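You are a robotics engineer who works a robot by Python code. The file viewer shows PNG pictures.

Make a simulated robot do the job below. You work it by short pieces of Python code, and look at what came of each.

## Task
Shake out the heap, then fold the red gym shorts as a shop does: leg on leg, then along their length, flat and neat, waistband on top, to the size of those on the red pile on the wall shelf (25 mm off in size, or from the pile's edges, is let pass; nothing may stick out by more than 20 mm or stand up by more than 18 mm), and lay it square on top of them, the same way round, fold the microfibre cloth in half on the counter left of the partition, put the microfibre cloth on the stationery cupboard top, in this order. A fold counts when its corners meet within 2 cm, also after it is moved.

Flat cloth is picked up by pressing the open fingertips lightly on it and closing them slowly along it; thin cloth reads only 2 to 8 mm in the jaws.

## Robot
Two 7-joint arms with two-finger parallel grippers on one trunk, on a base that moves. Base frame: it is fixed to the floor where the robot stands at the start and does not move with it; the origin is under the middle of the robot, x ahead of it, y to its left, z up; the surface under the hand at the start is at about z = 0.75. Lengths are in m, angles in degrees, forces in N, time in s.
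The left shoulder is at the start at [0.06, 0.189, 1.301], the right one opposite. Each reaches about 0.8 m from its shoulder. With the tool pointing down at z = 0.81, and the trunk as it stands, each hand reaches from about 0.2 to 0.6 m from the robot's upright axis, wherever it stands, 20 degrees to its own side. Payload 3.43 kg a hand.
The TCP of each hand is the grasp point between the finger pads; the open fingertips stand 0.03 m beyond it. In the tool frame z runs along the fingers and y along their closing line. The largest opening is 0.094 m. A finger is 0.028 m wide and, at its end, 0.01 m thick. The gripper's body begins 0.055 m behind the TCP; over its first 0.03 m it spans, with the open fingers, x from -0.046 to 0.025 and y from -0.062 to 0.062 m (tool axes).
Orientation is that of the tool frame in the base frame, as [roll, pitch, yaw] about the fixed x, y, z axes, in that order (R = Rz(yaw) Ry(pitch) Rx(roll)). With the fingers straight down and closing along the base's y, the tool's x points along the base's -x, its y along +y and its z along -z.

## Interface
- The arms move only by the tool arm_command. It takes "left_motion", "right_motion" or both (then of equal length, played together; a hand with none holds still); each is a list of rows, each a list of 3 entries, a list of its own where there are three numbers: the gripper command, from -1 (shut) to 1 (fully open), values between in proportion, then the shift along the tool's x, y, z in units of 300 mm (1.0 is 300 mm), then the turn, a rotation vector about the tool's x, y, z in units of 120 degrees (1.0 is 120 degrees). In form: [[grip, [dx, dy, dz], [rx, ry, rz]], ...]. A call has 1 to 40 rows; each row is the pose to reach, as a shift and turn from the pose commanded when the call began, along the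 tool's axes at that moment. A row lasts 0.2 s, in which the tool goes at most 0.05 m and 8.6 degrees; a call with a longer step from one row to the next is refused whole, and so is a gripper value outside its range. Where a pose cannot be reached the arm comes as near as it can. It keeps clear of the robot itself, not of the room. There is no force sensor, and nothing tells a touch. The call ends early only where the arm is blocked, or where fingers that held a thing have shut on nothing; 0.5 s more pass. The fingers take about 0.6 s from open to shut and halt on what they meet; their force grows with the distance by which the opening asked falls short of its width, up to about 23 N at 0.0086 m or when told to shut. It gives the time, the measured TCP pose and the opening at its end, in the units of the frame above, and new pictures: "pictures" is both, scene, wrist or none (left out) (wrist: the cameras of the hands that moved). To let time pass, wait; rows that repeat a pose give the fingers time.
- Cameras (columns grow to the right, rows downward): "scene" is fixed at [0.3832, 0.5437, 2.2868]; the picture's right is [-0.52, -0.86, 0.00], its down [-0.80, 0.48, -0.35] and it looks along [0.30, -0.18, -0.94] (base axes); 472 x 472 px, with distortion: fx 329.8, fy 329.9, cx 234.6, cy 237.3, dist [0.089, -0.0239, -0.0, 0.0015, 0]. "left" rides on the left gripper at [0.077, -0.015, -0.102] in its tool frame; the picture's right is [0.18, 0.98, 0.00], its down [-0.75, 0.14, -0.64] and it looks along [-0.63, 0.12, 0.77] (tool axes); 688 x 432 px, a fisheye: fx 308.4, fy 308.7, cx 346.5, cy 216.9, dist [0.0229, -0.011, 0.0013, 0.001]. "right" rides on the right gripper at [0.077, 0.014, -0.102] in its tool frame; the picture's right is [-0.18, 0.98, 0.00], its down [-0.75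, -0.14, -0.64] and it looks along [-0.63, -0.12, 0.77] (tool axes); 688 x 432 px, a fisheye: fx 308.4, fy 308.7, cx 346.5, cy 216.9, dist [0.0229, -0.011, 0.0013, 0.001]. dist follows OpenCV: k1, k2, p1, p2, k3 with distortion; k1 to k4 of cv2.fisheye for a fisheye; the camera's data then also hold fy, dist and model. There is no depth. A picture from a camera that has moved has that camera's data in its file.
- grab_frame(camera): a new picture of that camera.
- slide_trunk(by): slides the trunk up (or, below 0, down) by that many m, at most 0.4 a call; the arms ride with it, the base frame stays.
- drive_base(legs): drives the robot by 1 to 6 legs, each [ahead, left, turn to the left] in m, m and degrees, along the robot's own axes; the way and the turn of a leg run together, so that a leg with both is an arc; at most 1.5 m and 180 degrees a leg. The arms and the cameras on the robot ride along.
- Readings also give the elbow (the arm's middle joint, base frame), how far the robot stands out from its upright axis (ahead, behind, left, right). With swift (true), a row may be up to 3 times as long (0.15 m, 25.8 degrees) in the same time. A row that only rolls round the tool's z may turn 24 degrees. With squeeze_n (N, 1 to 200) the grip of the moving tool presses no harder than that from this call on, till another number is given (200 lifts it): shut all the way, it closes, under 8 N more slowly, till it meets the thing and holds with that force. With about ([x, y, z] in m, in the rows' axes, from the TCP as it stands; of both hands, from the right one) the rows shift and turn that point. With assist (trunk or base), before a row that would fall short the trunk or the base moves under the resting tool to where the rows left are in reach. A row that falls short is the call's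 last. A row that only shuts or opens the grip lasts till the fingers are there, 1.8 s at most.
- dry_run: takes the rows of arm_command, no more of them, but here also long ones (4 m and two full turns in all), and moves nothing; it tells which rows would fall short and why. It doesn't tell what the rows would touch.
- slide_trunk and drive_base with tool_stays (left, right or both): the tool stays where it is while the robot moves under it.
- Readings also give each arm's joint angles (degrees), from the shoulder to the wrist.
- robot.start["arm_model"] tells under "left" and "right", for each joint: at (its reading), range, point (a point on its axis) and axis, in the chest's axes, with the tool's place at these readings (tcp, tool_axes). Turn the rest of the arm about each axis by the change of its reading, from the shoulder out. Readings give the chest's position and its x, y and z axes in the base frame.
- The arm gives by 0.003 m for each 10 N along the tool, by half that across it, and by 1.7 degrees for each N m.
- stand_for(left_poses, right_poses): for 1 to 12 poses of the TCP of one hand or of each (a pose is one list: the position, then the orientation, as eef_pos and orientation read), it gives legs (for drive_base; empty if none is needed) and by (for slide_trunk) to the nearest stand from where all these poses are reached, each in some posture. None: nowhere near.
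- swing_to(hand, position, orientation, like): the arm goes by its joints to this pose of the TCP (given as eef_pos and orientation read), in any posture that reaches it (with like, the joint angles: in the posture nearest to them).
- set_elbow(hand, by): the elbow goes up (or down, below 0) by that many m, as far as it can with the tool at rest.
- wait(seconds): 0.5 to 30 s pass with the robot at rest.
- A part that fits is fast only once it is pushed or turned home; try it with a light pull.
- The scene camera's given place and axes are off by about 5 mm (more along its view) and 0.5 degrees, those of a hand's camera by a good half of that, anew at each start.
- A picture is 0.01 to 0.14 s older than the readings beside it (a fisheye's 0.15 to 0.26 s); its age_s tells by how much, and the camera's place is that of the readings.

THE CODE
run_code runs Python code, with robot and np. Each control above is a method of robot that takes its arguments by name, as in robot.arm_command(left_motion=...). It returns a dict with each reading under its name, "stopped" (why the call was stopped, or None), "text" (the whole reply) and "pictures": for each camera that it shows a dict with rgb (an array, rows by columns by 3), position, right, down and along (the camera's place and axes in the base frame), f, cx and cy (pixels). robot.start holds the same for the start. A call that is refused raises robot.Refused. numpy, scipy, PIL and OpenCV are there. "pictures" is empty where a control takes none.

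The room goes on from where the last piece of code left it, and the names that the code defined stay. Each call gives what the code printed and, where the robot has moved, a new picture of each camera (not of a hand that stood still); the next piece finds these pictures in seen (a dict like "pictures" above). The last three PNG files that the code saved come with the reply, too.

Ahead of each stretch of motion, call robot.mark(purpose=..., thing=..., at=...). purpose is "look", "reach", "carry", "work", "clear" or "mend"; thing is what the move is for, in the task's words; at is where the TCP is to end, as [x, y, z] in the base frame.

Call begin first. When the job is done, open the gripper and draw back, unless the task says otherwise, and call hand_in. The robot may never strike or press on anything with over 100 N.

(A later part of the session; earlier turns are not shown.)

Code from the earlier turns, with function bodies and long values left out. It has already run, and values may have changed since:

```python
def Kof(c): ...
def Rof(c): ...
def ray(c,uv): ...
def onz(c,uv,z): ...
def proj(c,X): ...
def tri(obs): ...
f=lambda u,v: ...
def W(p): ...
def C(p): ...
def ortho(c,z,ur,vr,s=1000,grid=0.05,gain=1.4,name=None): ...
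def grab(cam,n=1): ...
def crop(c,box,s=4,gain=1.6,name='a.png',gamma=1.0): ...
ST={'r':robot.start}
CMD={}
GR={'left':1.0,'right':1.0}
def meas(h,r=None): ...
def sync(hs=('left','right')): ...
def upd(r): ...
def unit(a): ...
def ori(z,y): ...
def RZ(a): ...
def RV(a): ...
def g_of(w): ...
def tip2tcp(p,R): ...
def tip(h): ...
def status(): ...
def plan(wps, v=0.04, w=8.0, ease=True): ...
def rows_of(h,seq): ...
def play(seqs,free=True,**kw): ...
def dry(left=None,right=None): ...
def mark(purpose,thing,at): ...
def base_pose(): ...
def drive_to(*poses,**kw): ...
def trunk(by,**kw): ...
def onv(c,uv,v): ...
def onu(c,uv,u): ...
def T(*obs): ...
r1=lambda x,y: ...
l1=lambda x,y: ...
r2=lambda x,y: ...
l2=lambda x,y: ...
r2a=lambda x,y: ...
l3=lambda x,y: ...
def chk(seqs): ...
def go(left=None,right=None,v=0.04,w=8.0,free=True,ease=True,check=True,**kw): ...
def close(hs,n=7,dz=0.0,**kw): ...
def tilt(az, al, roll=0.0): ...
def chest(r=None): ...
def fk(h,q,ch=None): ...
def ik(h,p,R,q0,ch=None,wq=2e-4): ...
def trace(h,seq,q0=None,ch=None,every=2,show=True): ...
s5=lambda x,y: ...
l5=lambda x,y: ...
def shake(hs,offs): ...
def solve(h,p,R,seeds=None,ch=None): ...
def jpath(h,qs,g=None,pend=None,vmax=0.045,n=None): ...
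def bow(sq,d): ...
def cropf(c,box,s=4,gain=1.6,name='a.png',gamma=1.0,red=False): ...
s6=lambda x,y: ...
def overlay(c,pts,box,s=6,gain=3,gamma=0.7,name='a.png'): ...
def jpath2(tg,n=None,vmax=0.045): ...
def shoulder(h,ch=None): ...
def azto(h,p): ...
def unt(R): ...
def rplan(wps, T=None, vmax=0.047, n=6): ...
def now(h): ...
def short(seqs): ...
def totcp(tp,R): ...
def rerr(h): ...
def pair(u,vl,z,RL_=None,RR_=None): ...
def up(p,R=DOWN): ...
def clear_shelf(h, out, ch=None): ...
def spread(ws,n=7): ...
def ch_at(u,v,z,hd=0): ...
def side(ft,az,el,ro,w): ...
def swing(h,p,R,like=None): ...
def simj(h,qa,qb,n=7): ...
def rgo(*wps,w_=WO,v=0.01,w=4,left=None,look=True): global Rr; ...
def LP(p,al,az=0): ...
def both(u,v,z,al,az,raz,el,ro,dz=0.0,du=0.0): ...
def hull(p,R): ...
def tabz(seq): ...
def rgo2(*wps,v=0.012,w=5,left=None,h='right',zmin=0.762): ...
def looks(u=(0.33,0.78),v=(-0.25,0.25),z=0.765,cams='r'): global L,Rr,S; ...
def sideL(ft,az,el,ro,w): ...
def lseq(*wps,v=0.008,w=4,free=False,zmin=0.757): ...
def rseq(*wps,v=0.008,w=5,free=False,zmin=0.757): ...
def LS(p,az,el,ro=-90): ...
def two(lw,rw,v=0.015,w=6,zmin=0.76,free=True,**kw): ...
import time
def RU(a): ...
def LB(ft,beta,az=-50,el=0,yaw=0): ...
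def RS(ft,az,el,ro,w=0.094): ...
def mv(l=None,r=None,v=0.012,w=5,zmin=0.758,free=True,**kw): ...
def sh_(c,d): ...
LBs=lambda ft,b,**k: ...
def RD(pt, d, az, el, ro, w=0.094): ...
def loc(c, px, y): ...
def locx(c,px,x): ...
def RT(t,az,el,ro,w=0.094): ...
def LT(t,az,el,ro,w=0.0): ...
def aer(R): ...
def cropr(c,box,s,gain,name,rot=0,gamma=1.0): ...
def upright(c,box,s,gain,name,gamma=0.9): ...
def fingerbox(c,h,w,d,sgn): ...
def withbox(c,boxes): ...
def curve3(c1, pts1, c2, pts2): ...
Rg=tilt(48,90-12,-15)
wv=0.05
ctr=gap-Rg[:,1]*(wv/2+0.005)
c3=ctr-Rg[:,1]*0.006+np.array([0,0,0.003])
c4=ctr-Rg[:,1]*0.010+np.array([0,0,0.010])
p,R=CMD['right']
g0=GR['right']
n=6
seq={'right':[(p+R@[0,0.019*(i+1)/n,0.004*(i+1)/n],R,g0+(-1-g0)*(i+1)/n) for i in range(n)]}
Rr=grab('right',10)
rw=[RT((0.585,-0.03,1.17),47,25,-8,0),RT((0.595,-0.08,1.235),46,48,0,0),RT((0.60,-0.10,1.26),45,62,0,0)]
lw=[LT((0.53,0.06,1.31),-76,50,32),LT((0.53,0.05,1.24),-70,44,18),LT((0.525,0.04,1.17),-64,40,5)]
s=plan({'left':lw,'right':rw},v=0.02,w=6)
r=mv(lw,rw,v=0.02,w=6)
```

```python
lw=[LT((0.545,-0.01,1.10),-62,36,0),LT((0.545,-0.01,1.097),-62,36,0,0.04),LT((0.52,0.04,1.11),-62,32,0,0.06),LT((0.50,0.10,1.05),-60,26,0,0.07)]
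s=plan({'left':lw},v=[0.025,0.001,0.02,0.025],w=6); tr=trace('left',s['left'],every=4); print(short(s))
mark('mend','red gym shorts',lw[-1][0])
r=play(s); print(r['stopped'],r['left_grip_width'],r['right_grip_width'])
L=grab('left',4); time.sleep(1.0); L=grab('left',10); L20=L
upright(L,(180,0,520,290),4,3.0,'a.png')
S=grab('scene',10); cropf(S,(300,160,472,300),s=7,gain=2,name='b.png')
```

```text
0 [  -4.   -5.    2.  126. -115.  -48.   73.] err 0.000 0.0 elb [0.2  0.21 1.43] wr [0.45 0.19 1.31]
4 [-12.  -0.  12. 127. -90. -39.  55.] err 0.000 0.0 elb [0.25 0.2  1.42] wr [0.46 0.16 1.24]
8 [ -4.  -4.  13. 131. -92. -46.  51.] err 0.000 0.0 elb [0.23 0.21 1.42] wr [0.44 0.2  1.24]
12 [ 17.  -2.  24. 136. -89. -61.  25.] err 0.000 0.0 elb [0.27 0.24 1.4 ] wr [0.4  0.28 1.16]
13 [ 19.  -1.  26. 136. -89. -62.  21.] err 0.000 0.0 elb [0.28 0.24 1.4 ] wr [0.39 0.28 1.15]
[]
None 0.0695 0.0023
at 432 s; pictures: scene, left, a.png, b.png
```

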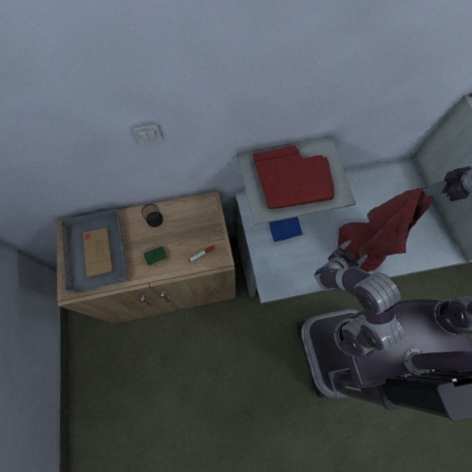

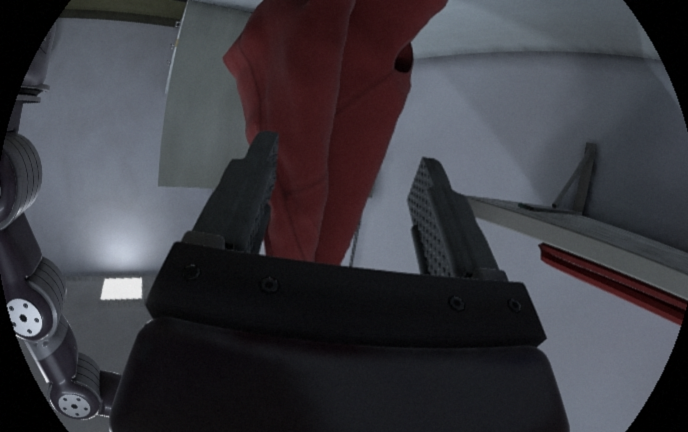

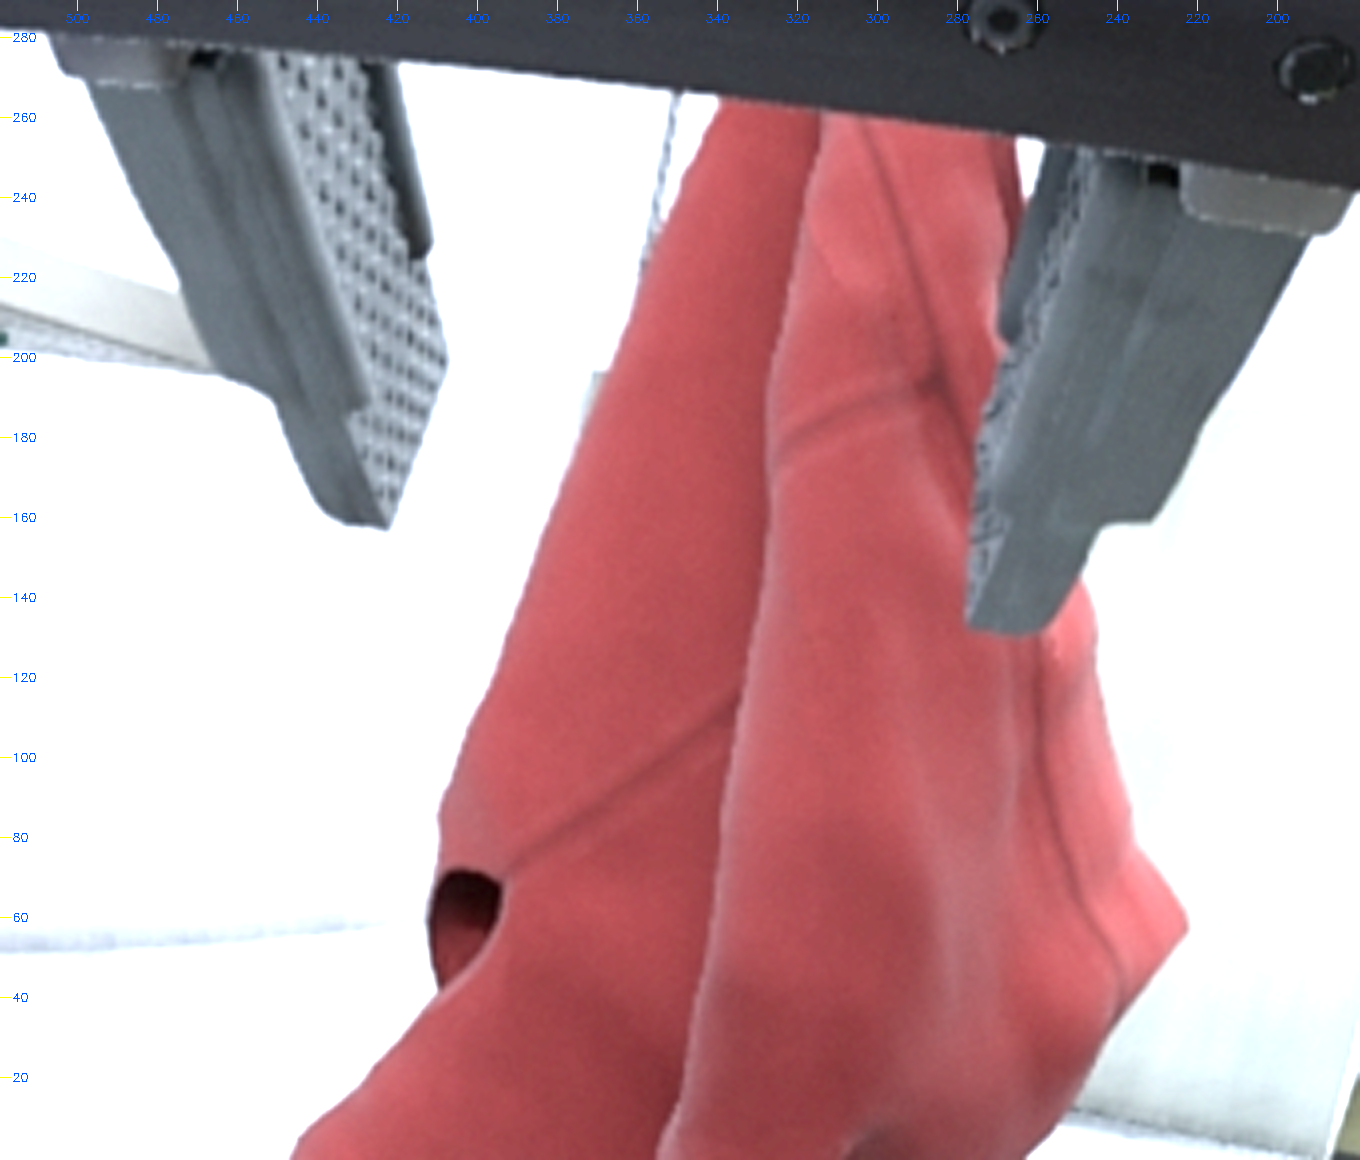

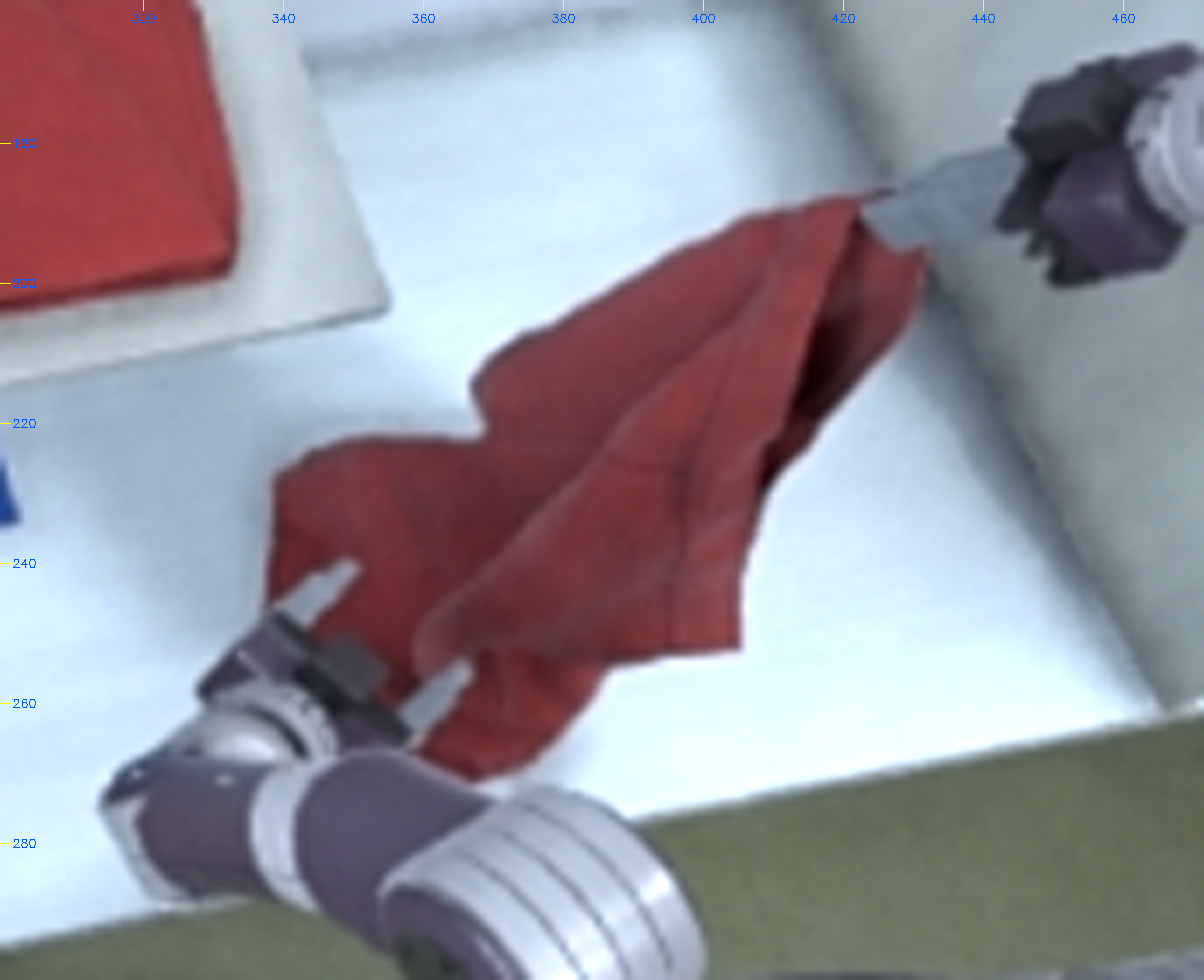

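```python
S=grab('scene',24); S20=S; cropf(S,(350,175,440,275),s=12,gain=2.6,name='b.png')
t0=tip('right'); print('tip',t0.round(3))
for n,a,b in [('corner',(405.5,252.5),(222,58)),('stitch end',(396,252.5),(239,36)),('seam x stitch',(398,226),(286,193))]:
    X,e=T((S,a),(L20,b)); print(n,X.round(3),np.round(e,4),'dist',np.linalg.norm(X-t0).round(3))
Rr=grab('right',10); cropf(Rr,(150,0,550,220),s=3.5,gain=3,name='a.png')
```

```text
tip [ 0.6   -0.101  1.26 ]
corner [ 0.469 -0.141  0.956] [0.0032 0.0032] dist 0.334
stitch end [ 0.48  -0.116  0.933] [0.0018 0.0018] dist 0.349
seam x stitch [ 0.544 -0.07   1.097] [0.0033 0.0033] dist 0.175
at 432 s; pictures: b.png, a.png
```

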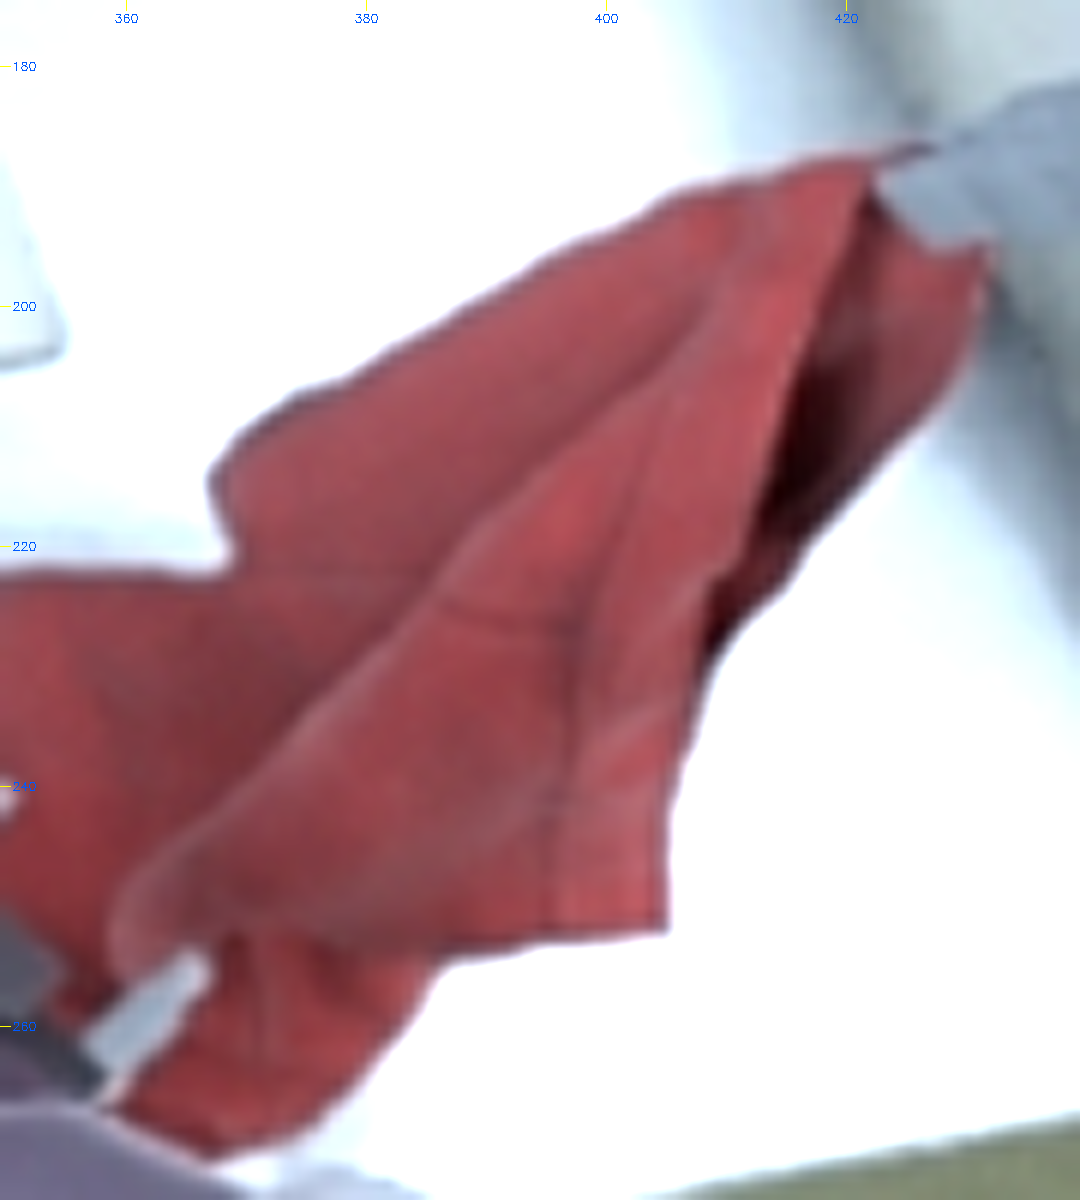

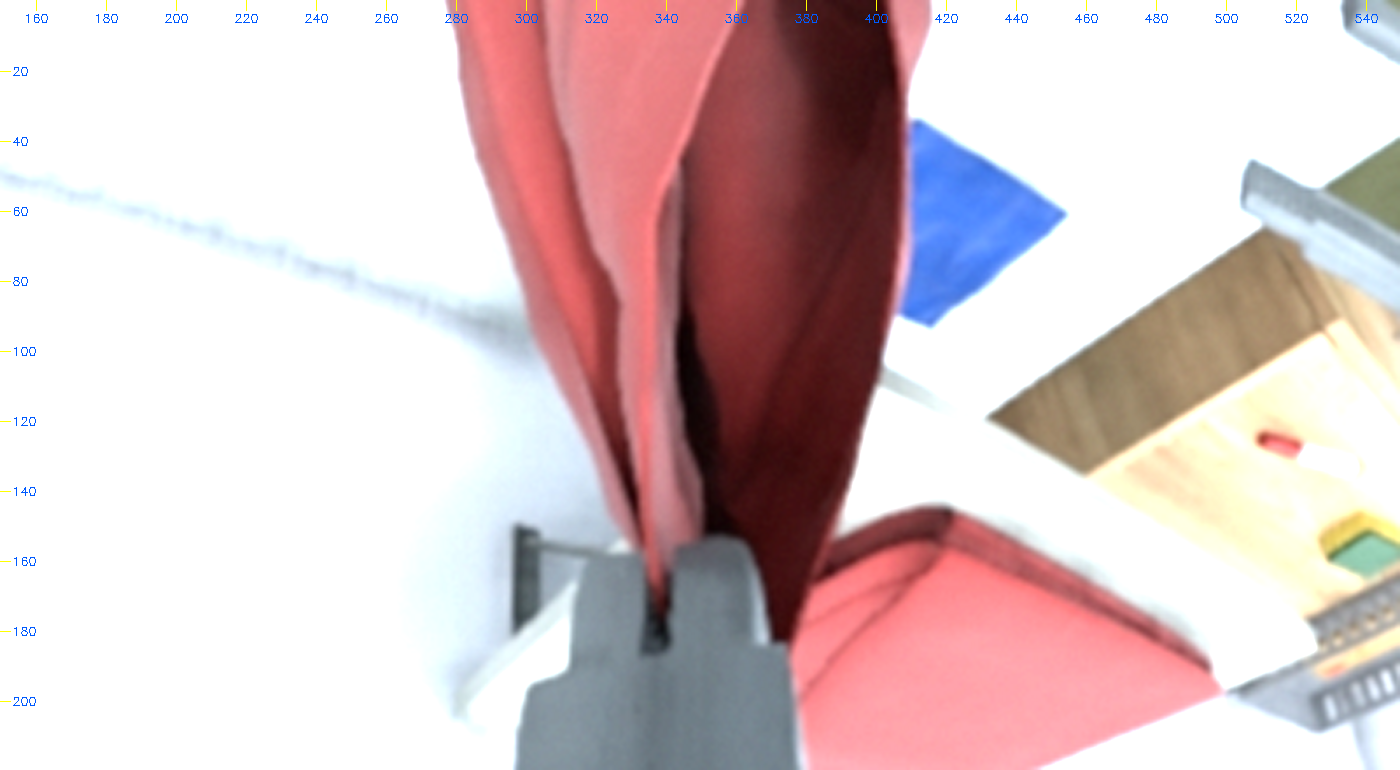

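```python
def show(h,wps,v=0.03,w=7,every=3):
    s=plan({h:wps},v=v,w=w); print(h,'rows',len(s[h]),'short',short(s)); tr=trace(h,s[h],every=every); print('shelf',clear_shelf(h,tr)); return s
print(ST['r']['right_joint angles'])
s=show('right',[RT((0.63,-0.13,1.32),40,25,0,0),RT((0.67,-0.15,1.36),15,-10,0,0),RT((0.70,-0.14,1.31),-22,-15,0,0)])
s=show('right',[RT((0.63,-0.13,1.32),35,30,0,0),RT((0.67,-0.15,1.36),10,8,0,0),RT((0.70,-0.14,1.31),-22,15,0,0)])
```

```text
[2.4, 10.8, -13.4, 91.0, -158.7, -72.6, 129.7]
right rows 17 short []
0 [   4.   10.  -13.   92. -156.  -71.  128.] err 0.000 0.0 elb [ 0.25 -0.17  1.43] wr [ 0.52 -0.19  1.46]
3 [  16.    4.  -12.  101. -131.  -62.  108.] err 0.000 0.0 elb [ 0.22 -0.17  1.43] wr [ 0.48 -0.25  1.45]
6 [  20.   -1.   -8.  113. -101.  -52.   84.] err 0.000 0.0 elb [ 0.2  -0.17  1.43] wr [ 0.45 -0.26  1.4 ]
9 [ 15.  -6.  -1. 122. -57. -43.  48.] err 0.000 0.0 elb [ 0.19 -0.17  1.43] wr [ 0.44 -0.23  1.35]
12 [ -0.  -6.   4. 125.  -2. -45.   2.] err 0.000 0.0 elb [ 0.21 -0.17  1.43] wr [ 0.45 -0.16  1.31]
15 [-19.   6.   7. 120.  41. -67. -30.] err 0.000 0.0 elb [ 0.27 -0.14  1.41] wr [ 0.48 -0.07  1.26]
16 [-20.   8.   7. 119.  44. -70. -31.] err 0.000 0.0 elb [ 0.28 -0.13  1.41] wr [ 0.49 -0.06  1.25]
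shelf 0.258
right rows 15 short ["row 12, 13, 14, 15 (row 12: the arm can't take that pose from this posture; short by 0.014 m and 9.0 degrees; another posture of the arm reaches the l"]
0 [   4.   10.  -13.   92. -157.  -71.  128.] err 0.000 0.0 elb [ 0.25 -0.17  1.43] wr [ 0.52 -0.19  1.47]
3 [  14.    3.  -12.  101. -135.  -59.  114.] err 0.000 0.0 elb [ 0.21 -0.17  1.43] wr [ 0.48 -0.24  1.45]
6 [  15.   -3.  -10.  111. -114.  -40.  102.] err 0.000 0.0 elb [ 0.18 -0.16  1.43] wr [ 0.45 -0.23  1.43]
9 [  5. -11.   1. 114. -66. -14.  63.] err 0.000 0.0 elb [ 0.17 -0.16  1.43] wr [ 0.44 -0.19  1.39]
12 [-14.   1.  -8. 114.  86. -26. -78.] err 0.000 0.0 elb [ 0.21 -0.16  1.43] wr [ 0.47 -0.1   1.39]
14 [-20.   6.  -7. 110.  91. -41. -78.] err 0.000 0.0 elb [ 0.24 -0.15  1.43] wr [ 0.49 -0.06  1.37]
shelf 0.277
at 432 s; pictures: scene
```

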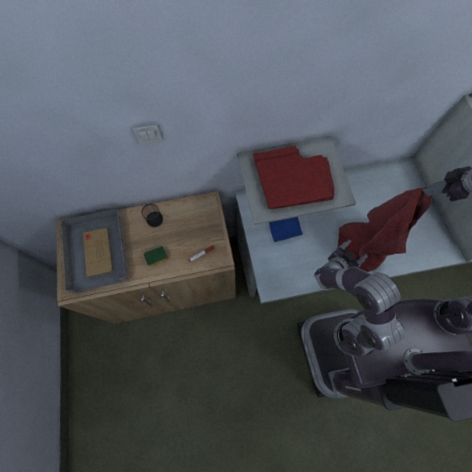

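```python
rw=[RT((0.63,-0.13,1.31),42,28,0,0),RT((0.675,-0.15,1.35),15,-2,0,0),RT((0.70,-0.14,1.30),-22,-3,0,0)]
lw=[LT((0.47,0.10,1.05),-50,28,0,0.07),LT((0.46,0.07,1.05),-42,30,0,0.07),LT((0.47,0.03,1.04),-38,30,0,0.07)]
s=show('right',rw,v=0.02,w=5,every=4); s=show('left',lw,every=2)
mark('mend','red gym shorts',rw[-1][0])
r=mv(lw,rw,v=0.02,w=5)
L=grab('left',4); time.sleep(1.0); L=grab('left',10); L21=L
upright(L,(120,0,520,290),3.4,3.0,'a.png')
S=grab('scene',16); S21=S; cropf(S,(320,140,472,290),s=7,gain=2.2,name='b.png')
```

```text
right rows 23 short []
0 [   4.   11.  -13.   92. -157.  -72.  128.] err 0.000 0.0 elb [ 0.25 -0.17  1.43] wr [ 0.52 -0.18  1.46]
4 [  16.    6.  -12.  100. -133.  -63.  108.] err 0.000 0.0 elb [ 0.22 -0.17  1.43] wr [ 0.49 -0.25  1.44]
8 [  20.    1.   -8.  110. -108.  -54.   89.] err 0.000 0.0 elb [ 0.21 -0.17  1.43] wr [ 0.46 -0.26  1.41]
12 [ 15.  -5.  -4. 119. -73. -39.  63.] err 0.000 0.0 elb [ 0.19 -0.17  1.43] wr [ 0.45 -0.23  1.37]
16 [  2.  -7.   2. 122. -14. -30.  12.] err 0.000 0.0 elb [ 0.19 -0.17  1.43] wr [ 0.45 -0.17  1.34]
20 [-16.   1.   2. 120.  46. -48. -37.] err 0.000 0.0 elb [ 0.24 -0.15  1.42] wr [ 0.47 -0.08  1.3 ]
22 [-21.   5.   3. 118.  56. -56. -42.] err 0.000 0.0 elb [ 0.26 -0.14  1.42] wr [ 0.48 -0.05  1.29]
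shelf 0.271
left rows 5 short ['row 3, 4, 5 (row 3: joint 2, 4 at its end (1 is at the shoulder); short by 0.027 m and 6.0 degrees; the last pose is in reach with the trunk moved by ']
0 [ 20.  -3.  25. 140. -87. -61.  20.] err 0.000 0.0 elb [0.27 0.24 1.4 ] wr [0.38 0.28 1.15]
2 [  3. -16.  34. 145. -61. -52.  19.] err 0.023 4.8 elb [0.23 0.21 1.4 ] wr [0.34 0.22 1.15]
4 [-24. -16.  36. 145. -20. -45.   7.] err 0.017 1.2 elb [0.23 0.19 1.4 ] wr [0.33 0.15 1.15]
shelf 0.2
Traceback (most recent call last):
  File "code211", line 5, in <module>
    r=mv(lw,rw,v=0.02,w=5)
  File "code170", line 6, in mv
    s=plan(d,v=v,w=w); sh=short(s); tz=min(tabz(s[h]) for h in s); assert not sh and tz>zmin,(sh,tz)
                                                                          ^^^^^^^^^^^^^^^^^^
AssertionError: (['row 10, 11, 12, 13, 14, 15, 16, 17, 18, 19, 20, 21, 22, 23 (row 10: joint 2, 4 at its end (1 is at the shoulder); short by 0.005 m and 1.0 degrees; th'], np.float64(1.01))
at 432 s; pictures: scene
```

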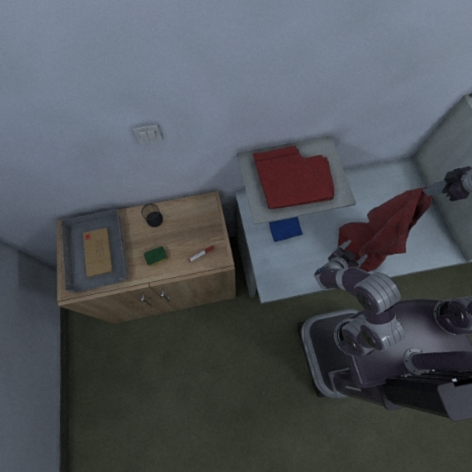

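```python
mark('mend','red gym shorts',rw[-1][0])
r=mv(None,rw,v=0.02,w=5)
L=grab('left',4); time.sleep(1.0); L=grab('left',10); L21=L
upright(L,(120,0,520,290),3.4,3.0,'a.png')
S=grab('scene',16); S21=S; cropf(S,(320,140,472,290),s=7,gain=2.2,name='b.png')
```

```text
w 0.0695 0.0023 qL [19.8, 0.1, 25.1, 136.6, -89.8, -62.0, 20.5] qR [-21.3, 4.8, 4.3, 117.0, 56.0, -57.0, -41.8] tabz 1.192
at 440 s; pictures: scene, right, a.png, b.png
```

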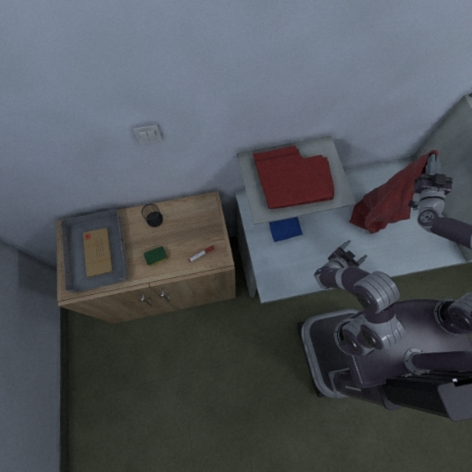

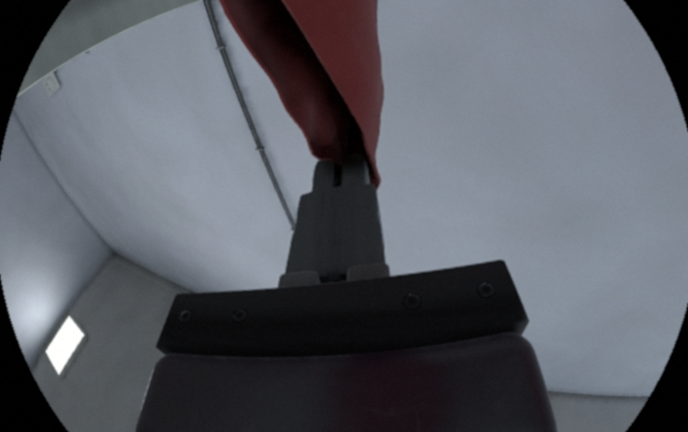

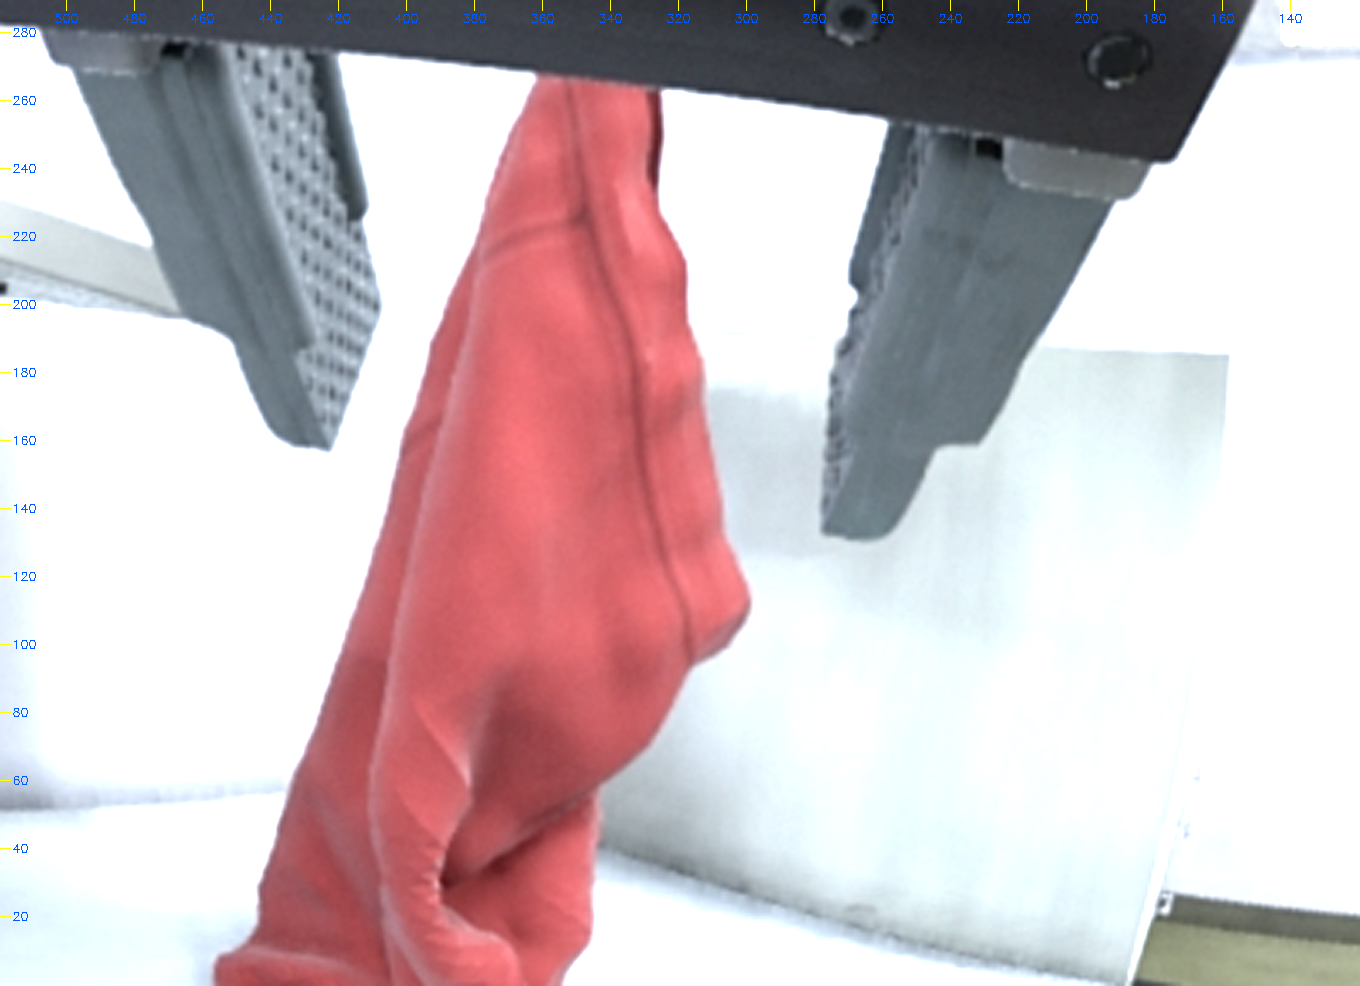

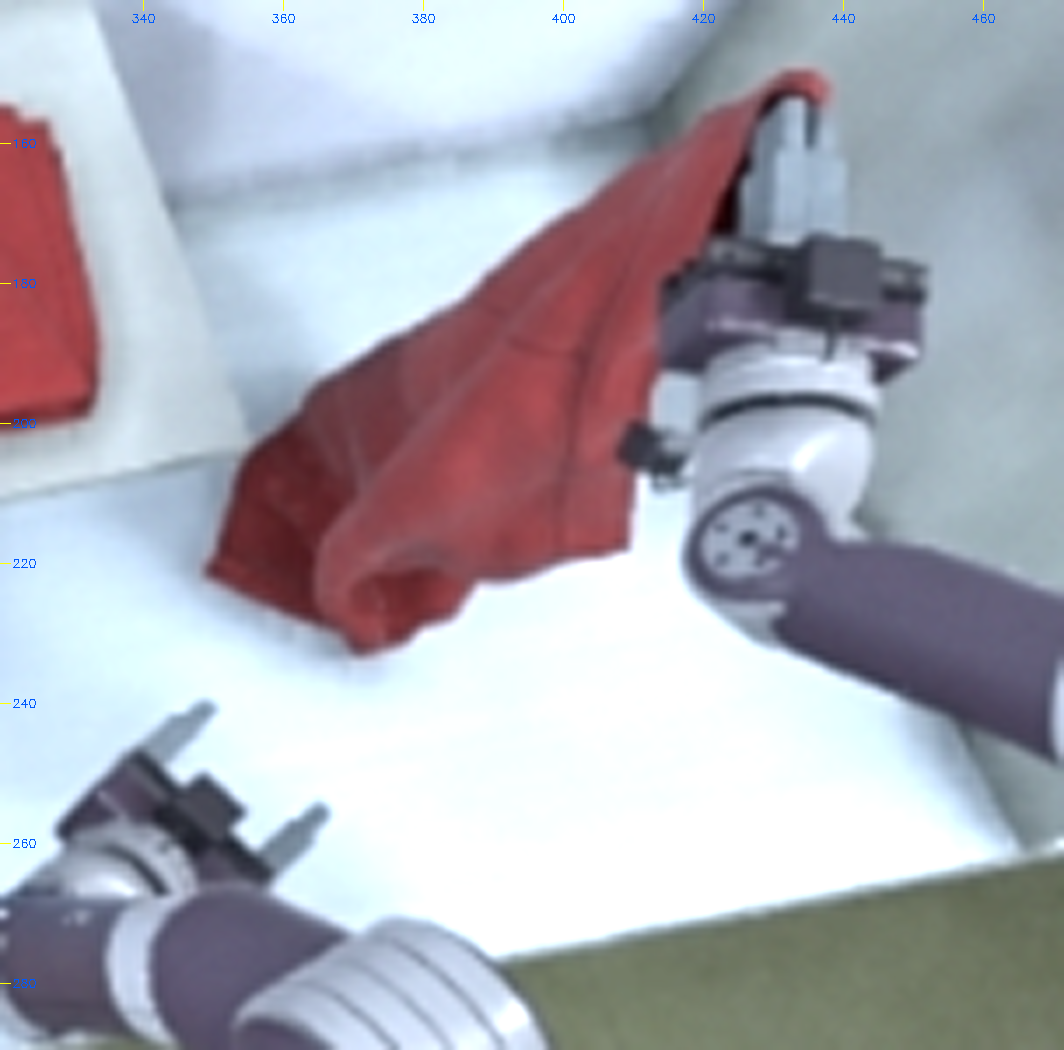

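```python
P={}
for n,a,b in [('corner',(409.5,218),(299,111)),('stitch end',(399.5,219.5),(316,95)),('seam x stitch',(403,190.5),(348,226)),('stitch mid',(400.5,207),(332,160)),('edge mid',(410,205),(311,170)),('side',(387,223),(345,55))]:
    X,e=T((S21,a),(L21,b)); P[n]=X; print(n,X.round(3),np.round(e,4))
ell=P['corner']-P['stitch end']; ell/=np.linalg.norm(ell); b_=P['stitch mid']-P['stitch end']; b_/=np.linalg.norm(b_)
nrm=np.cross(ell,b_); nrm/=np.linalg.norm(nrm); print('ell',ell.round(2),np.degrees(np.arctan2(ell[1],ell[0])).round(),'b',b_.round(2),'n',nrm.round(2))
```

```text
corner [ 0.599 -0.187  0.998] [0.0038 0.0038]
stitch end [ 0.608 -0.16   0.974] [0.0035 0.0035]
seam x stitch [ 0.663 -0.109  1.148] [0.0037 0.0037]
stitch mid [ 0.632 -0.13   1.06 ] [0.0043 0.0043]
edge mid [ 0.623 -0.159  1.08 ] [0.0004 0.0004]
side [ 0.625 -0.136  0.914] [0.0065 0.0065]
ell [-0.25 -0.72  0.64] -109.0 b [0.25 0.31 0.91] n [-0.91  0.41  0.11]
at 440 s; pictures: none, as the robot has not moved
```

```python
rw=[RT((0.70,-0.14,1.36),-20,-5,-45,0),RT((0.70,-0.14,1.375),-18,-5,-90,0)]
s=show('right',rw,v=0.02,w=8,every=4)
mark('mend','red gym shorts',rw[-1][0])
r=mv(None,rw,v=0.02,w=8)
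L=grab('left',4); time.sleep(1.5); L=grab('left',10); L21=L
upright(L,(120,0,520,290),3.4,3.0,'a.png')
S=grab('scene',16); S21=S; cropf(S,(320,130,472,280),s=7,gain=2.2,name='b.png')
```

```text
right rows 13 short []
0 [-21.   5.   4. 117.  56. -56. -45.] err 0.000 0.0 elb [ 0.26 -0.14  1.42] wr [ 0.48 -0.05  1.29]
4 [-20.   4.  -1. 115.  57. -52. -81.] err 0.000 0.0 elb [ 0.24 -0.15  1.43] wr [ 0.48 -0.06  1.33]
8 [ -19.    3.   -3.  115.   57.  -48. -114.] err 0.000 0.0 elb [ 0.23 -0.15  1.43] wr [ 0.48 -0.06  1.35]
12 [ -19.    3.   -4.  115.   56.  -46. -140.] err 0.000 0.0 elb [ 0.23 -0.15  1.43] wr [ 0.48 -0.07  1.35]
shelf 0.277
w 0.0695 0.0023 qL [19.8, 0.1, 25.1, 136.6, -89.8, -62.0, 20.5] qR [-18.8, 2.2, -3.3, 114.6, 56.2, -46.0, -139.8] tabz 1.197
at 447 s; pictures: scene, right, a.png, b.png
```

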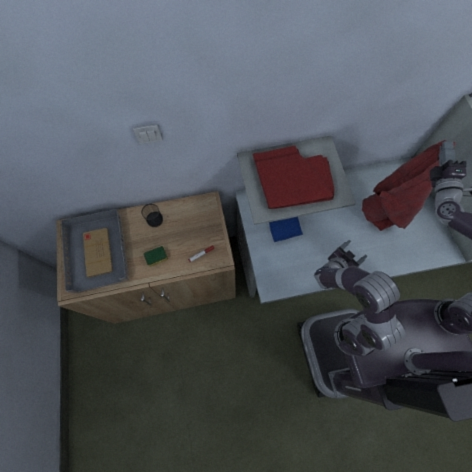

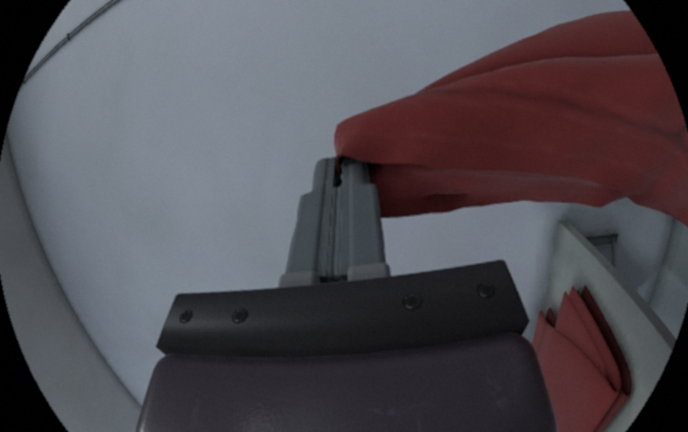

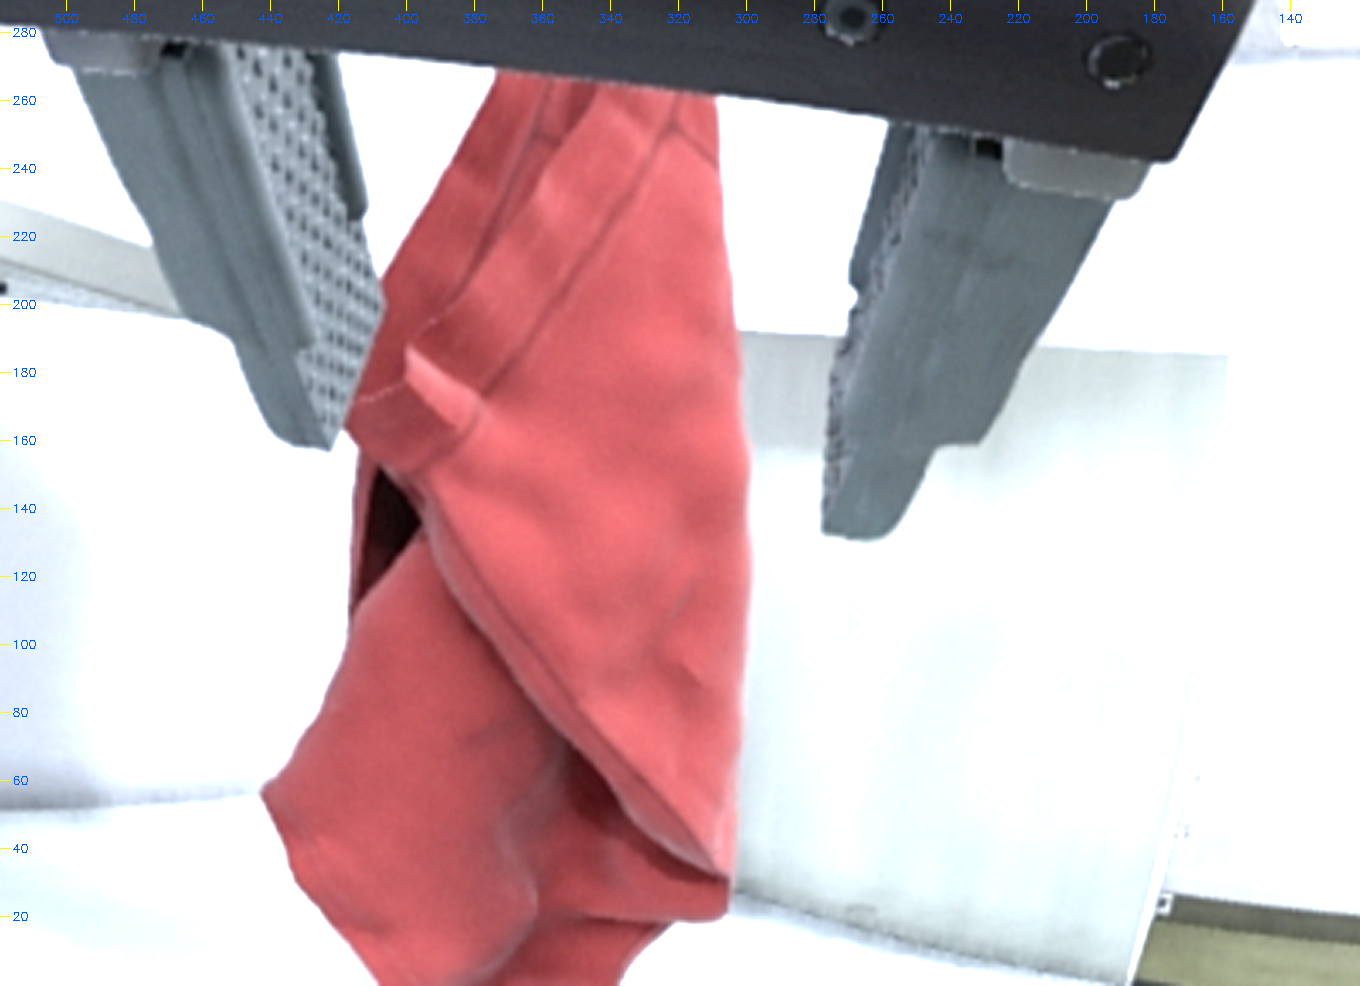

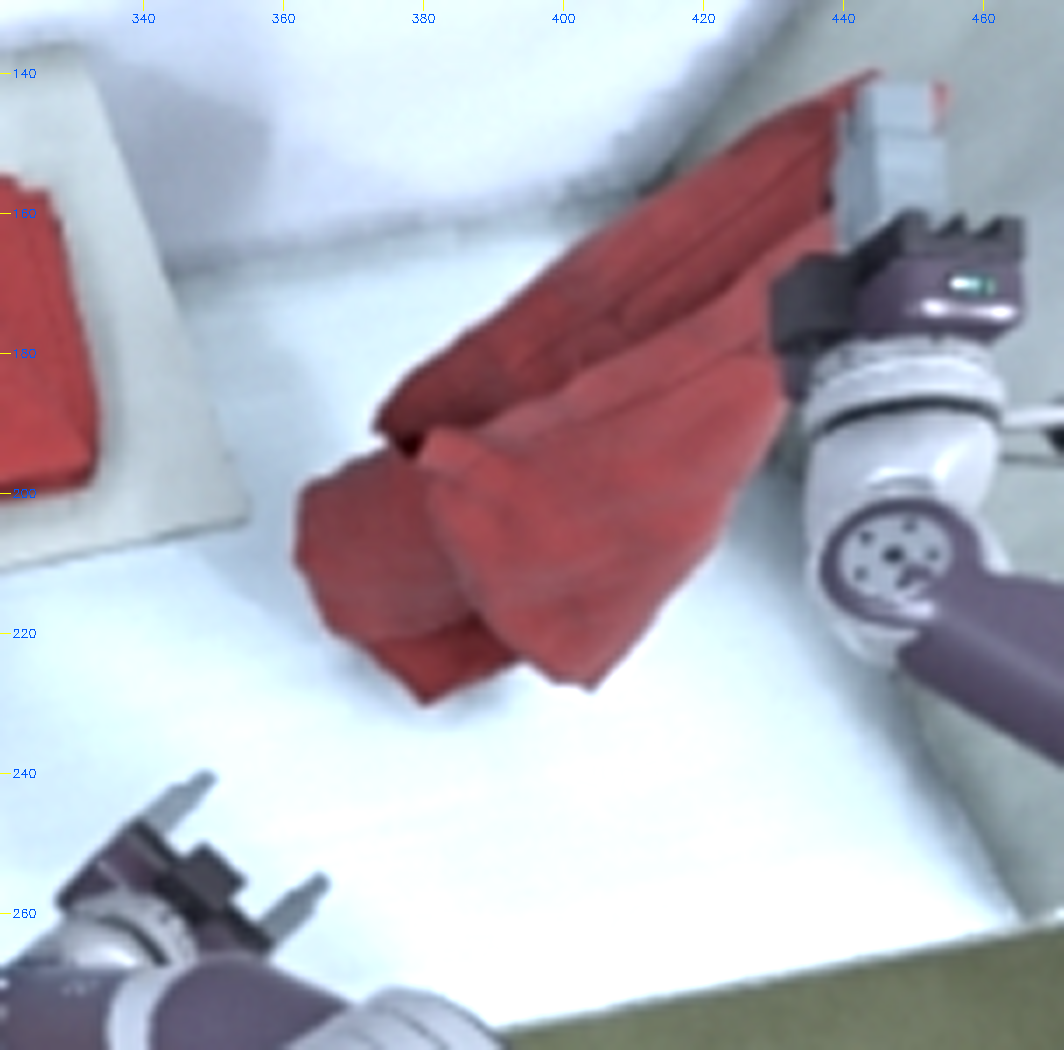

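```python
L=grab('left',12); L21=L; S=grab('scene',20); S21=S
upright(L,(320,110,450,270),7,3.0,'a.png'); cropf(S,(360,160,440,235),s=13,gain=2.6,name='b.png')
for n,a,b in [('corner',(379.5,195),(418,165)),('kink',(381.5,191),(399,186)),('seam x stitch',(425,181),(321,252)),('low tip',(404,228),(305,30))]:
    X,e=T((S21,a),(L21,b)); P[n]=X; print(n,X.round(3),np.round(e,4))
```

```text
corner [ 0.712 -0.065  1.048] [0.0165 0.0165]
kink [ 0.707 -0.071  1.079] [0.0042 0.0042]
seam x stitch [ 0.658 -0.16   1.207] [0.0032 0.0032]
low tip [ 0.603 -0.234  0.859] [0.0053 0.0053]
at 447 s; pictures: a.png, b.png
```

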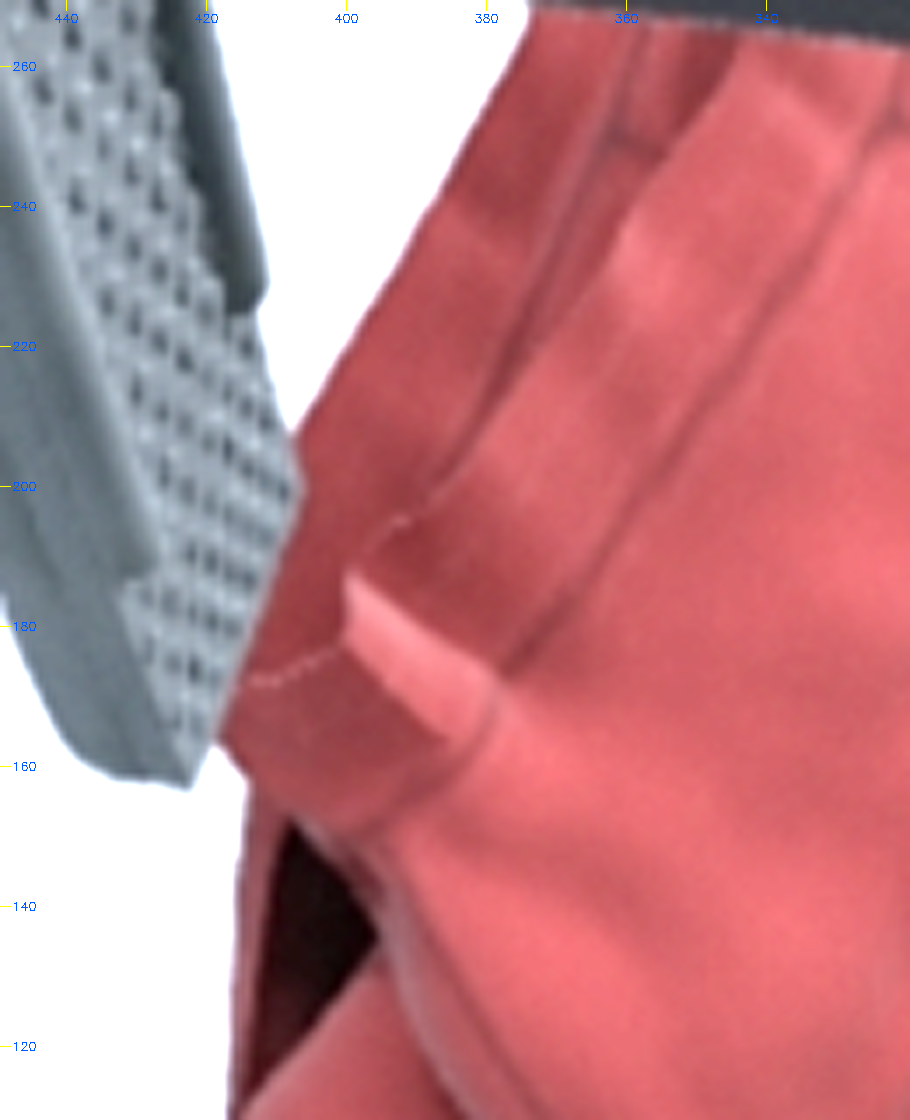

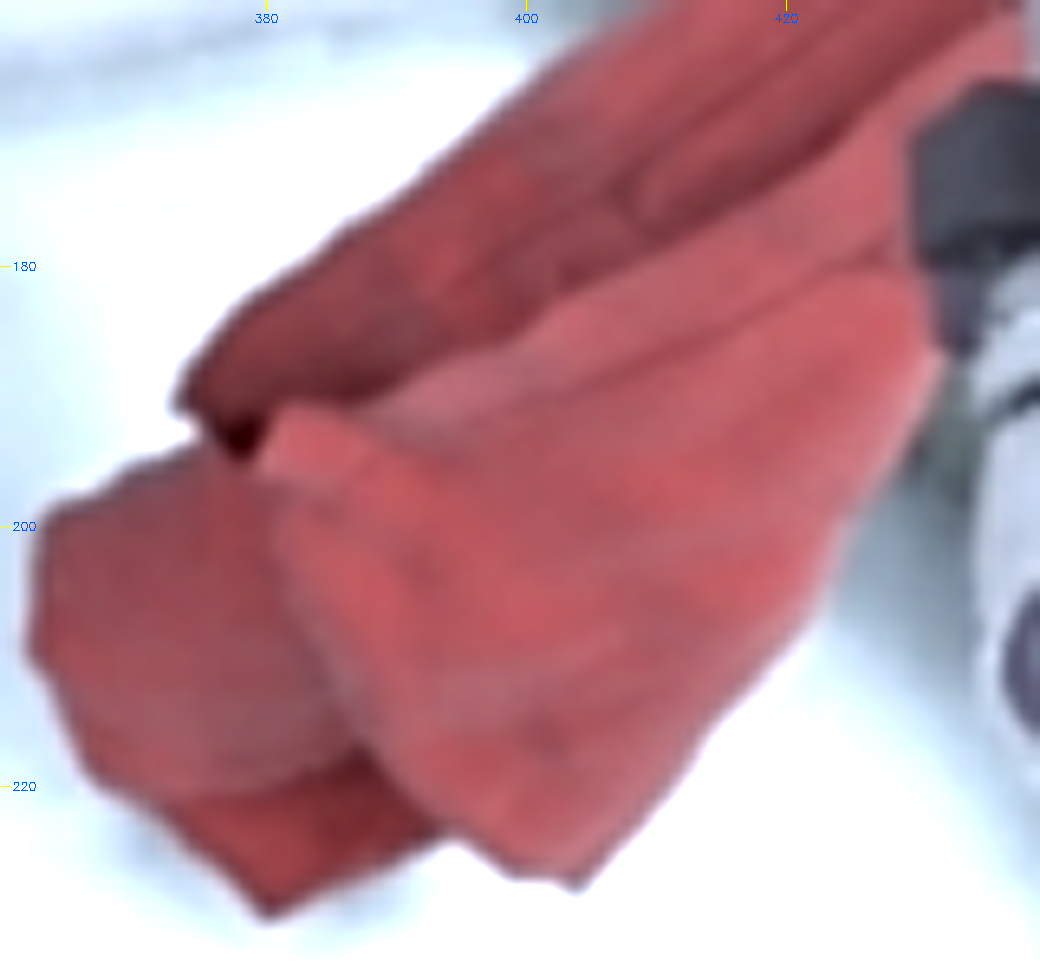

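```python
rw=[RT((0.68,-0.14,1.375),18,-8,-90,0),RT((0.65,-0.13,1.37),57,-3,-90,0)]
s=show('right',rw,v=0.02,w=5,every=4)
mark('mend','red gym shorts',rw[-1][0])
r=mv(None,rw,v=0.02,w=5)
r=upd(robot.wait(seconds=1.5))
L=grab('left',10); L22=L
upright(L,(180,0,520,290),4,3.0,'a.png')
S=grab('scene',16); S22=S; cropf(S,(340,140,460,260),s=9,gain=2.4,name='b.png')
```

```text
right rows 16 short []
0 [ -17.    1.   -3.  115.   53.  -44. -137.] err 0.000 0.0 elb [ 0.23 -0.16  1.43] wr [ 0.47 -0.08  1.35]
4 [ -1.  -5.  -1. 122.  -5. -33. -85.] err 0.000 0.0 elb [ 0.2  -0.17  1.43] wr [ 0.46 -0.16  1.35]
8 [ 15.  -1.  -3. 120. -55. -51. -43.] err 0.000 0.0 elb [ 0.21 -0.17  1.43] wr [ 0.46 -0.24  1.35]
12 [ 24.   8.  -5. 109. -77. -73. -26.] err 0.000 0.0 elb [ 0.26 -0.19  1.43] wr [ 0.5  -0.3   1.35]
15 [ 26.  15.  -6. 101. -85. -85. -20.] err 0.000 0.0 elb [ 0.28 -0.21  1.42] wr [ 0.52 -0.33  1.36]
shelf 0.335
w 0.0695 0.0023 qL [19.8, 0.1, 25.1, 136.6, -89.8, -62.0, 20.5] qR [26.3, 13.2, -3.7, 100.0, -85.0, -84.2, -20.4] tabz 1.298
at 456 s; pictures: scene, right, a.png, b.png
```

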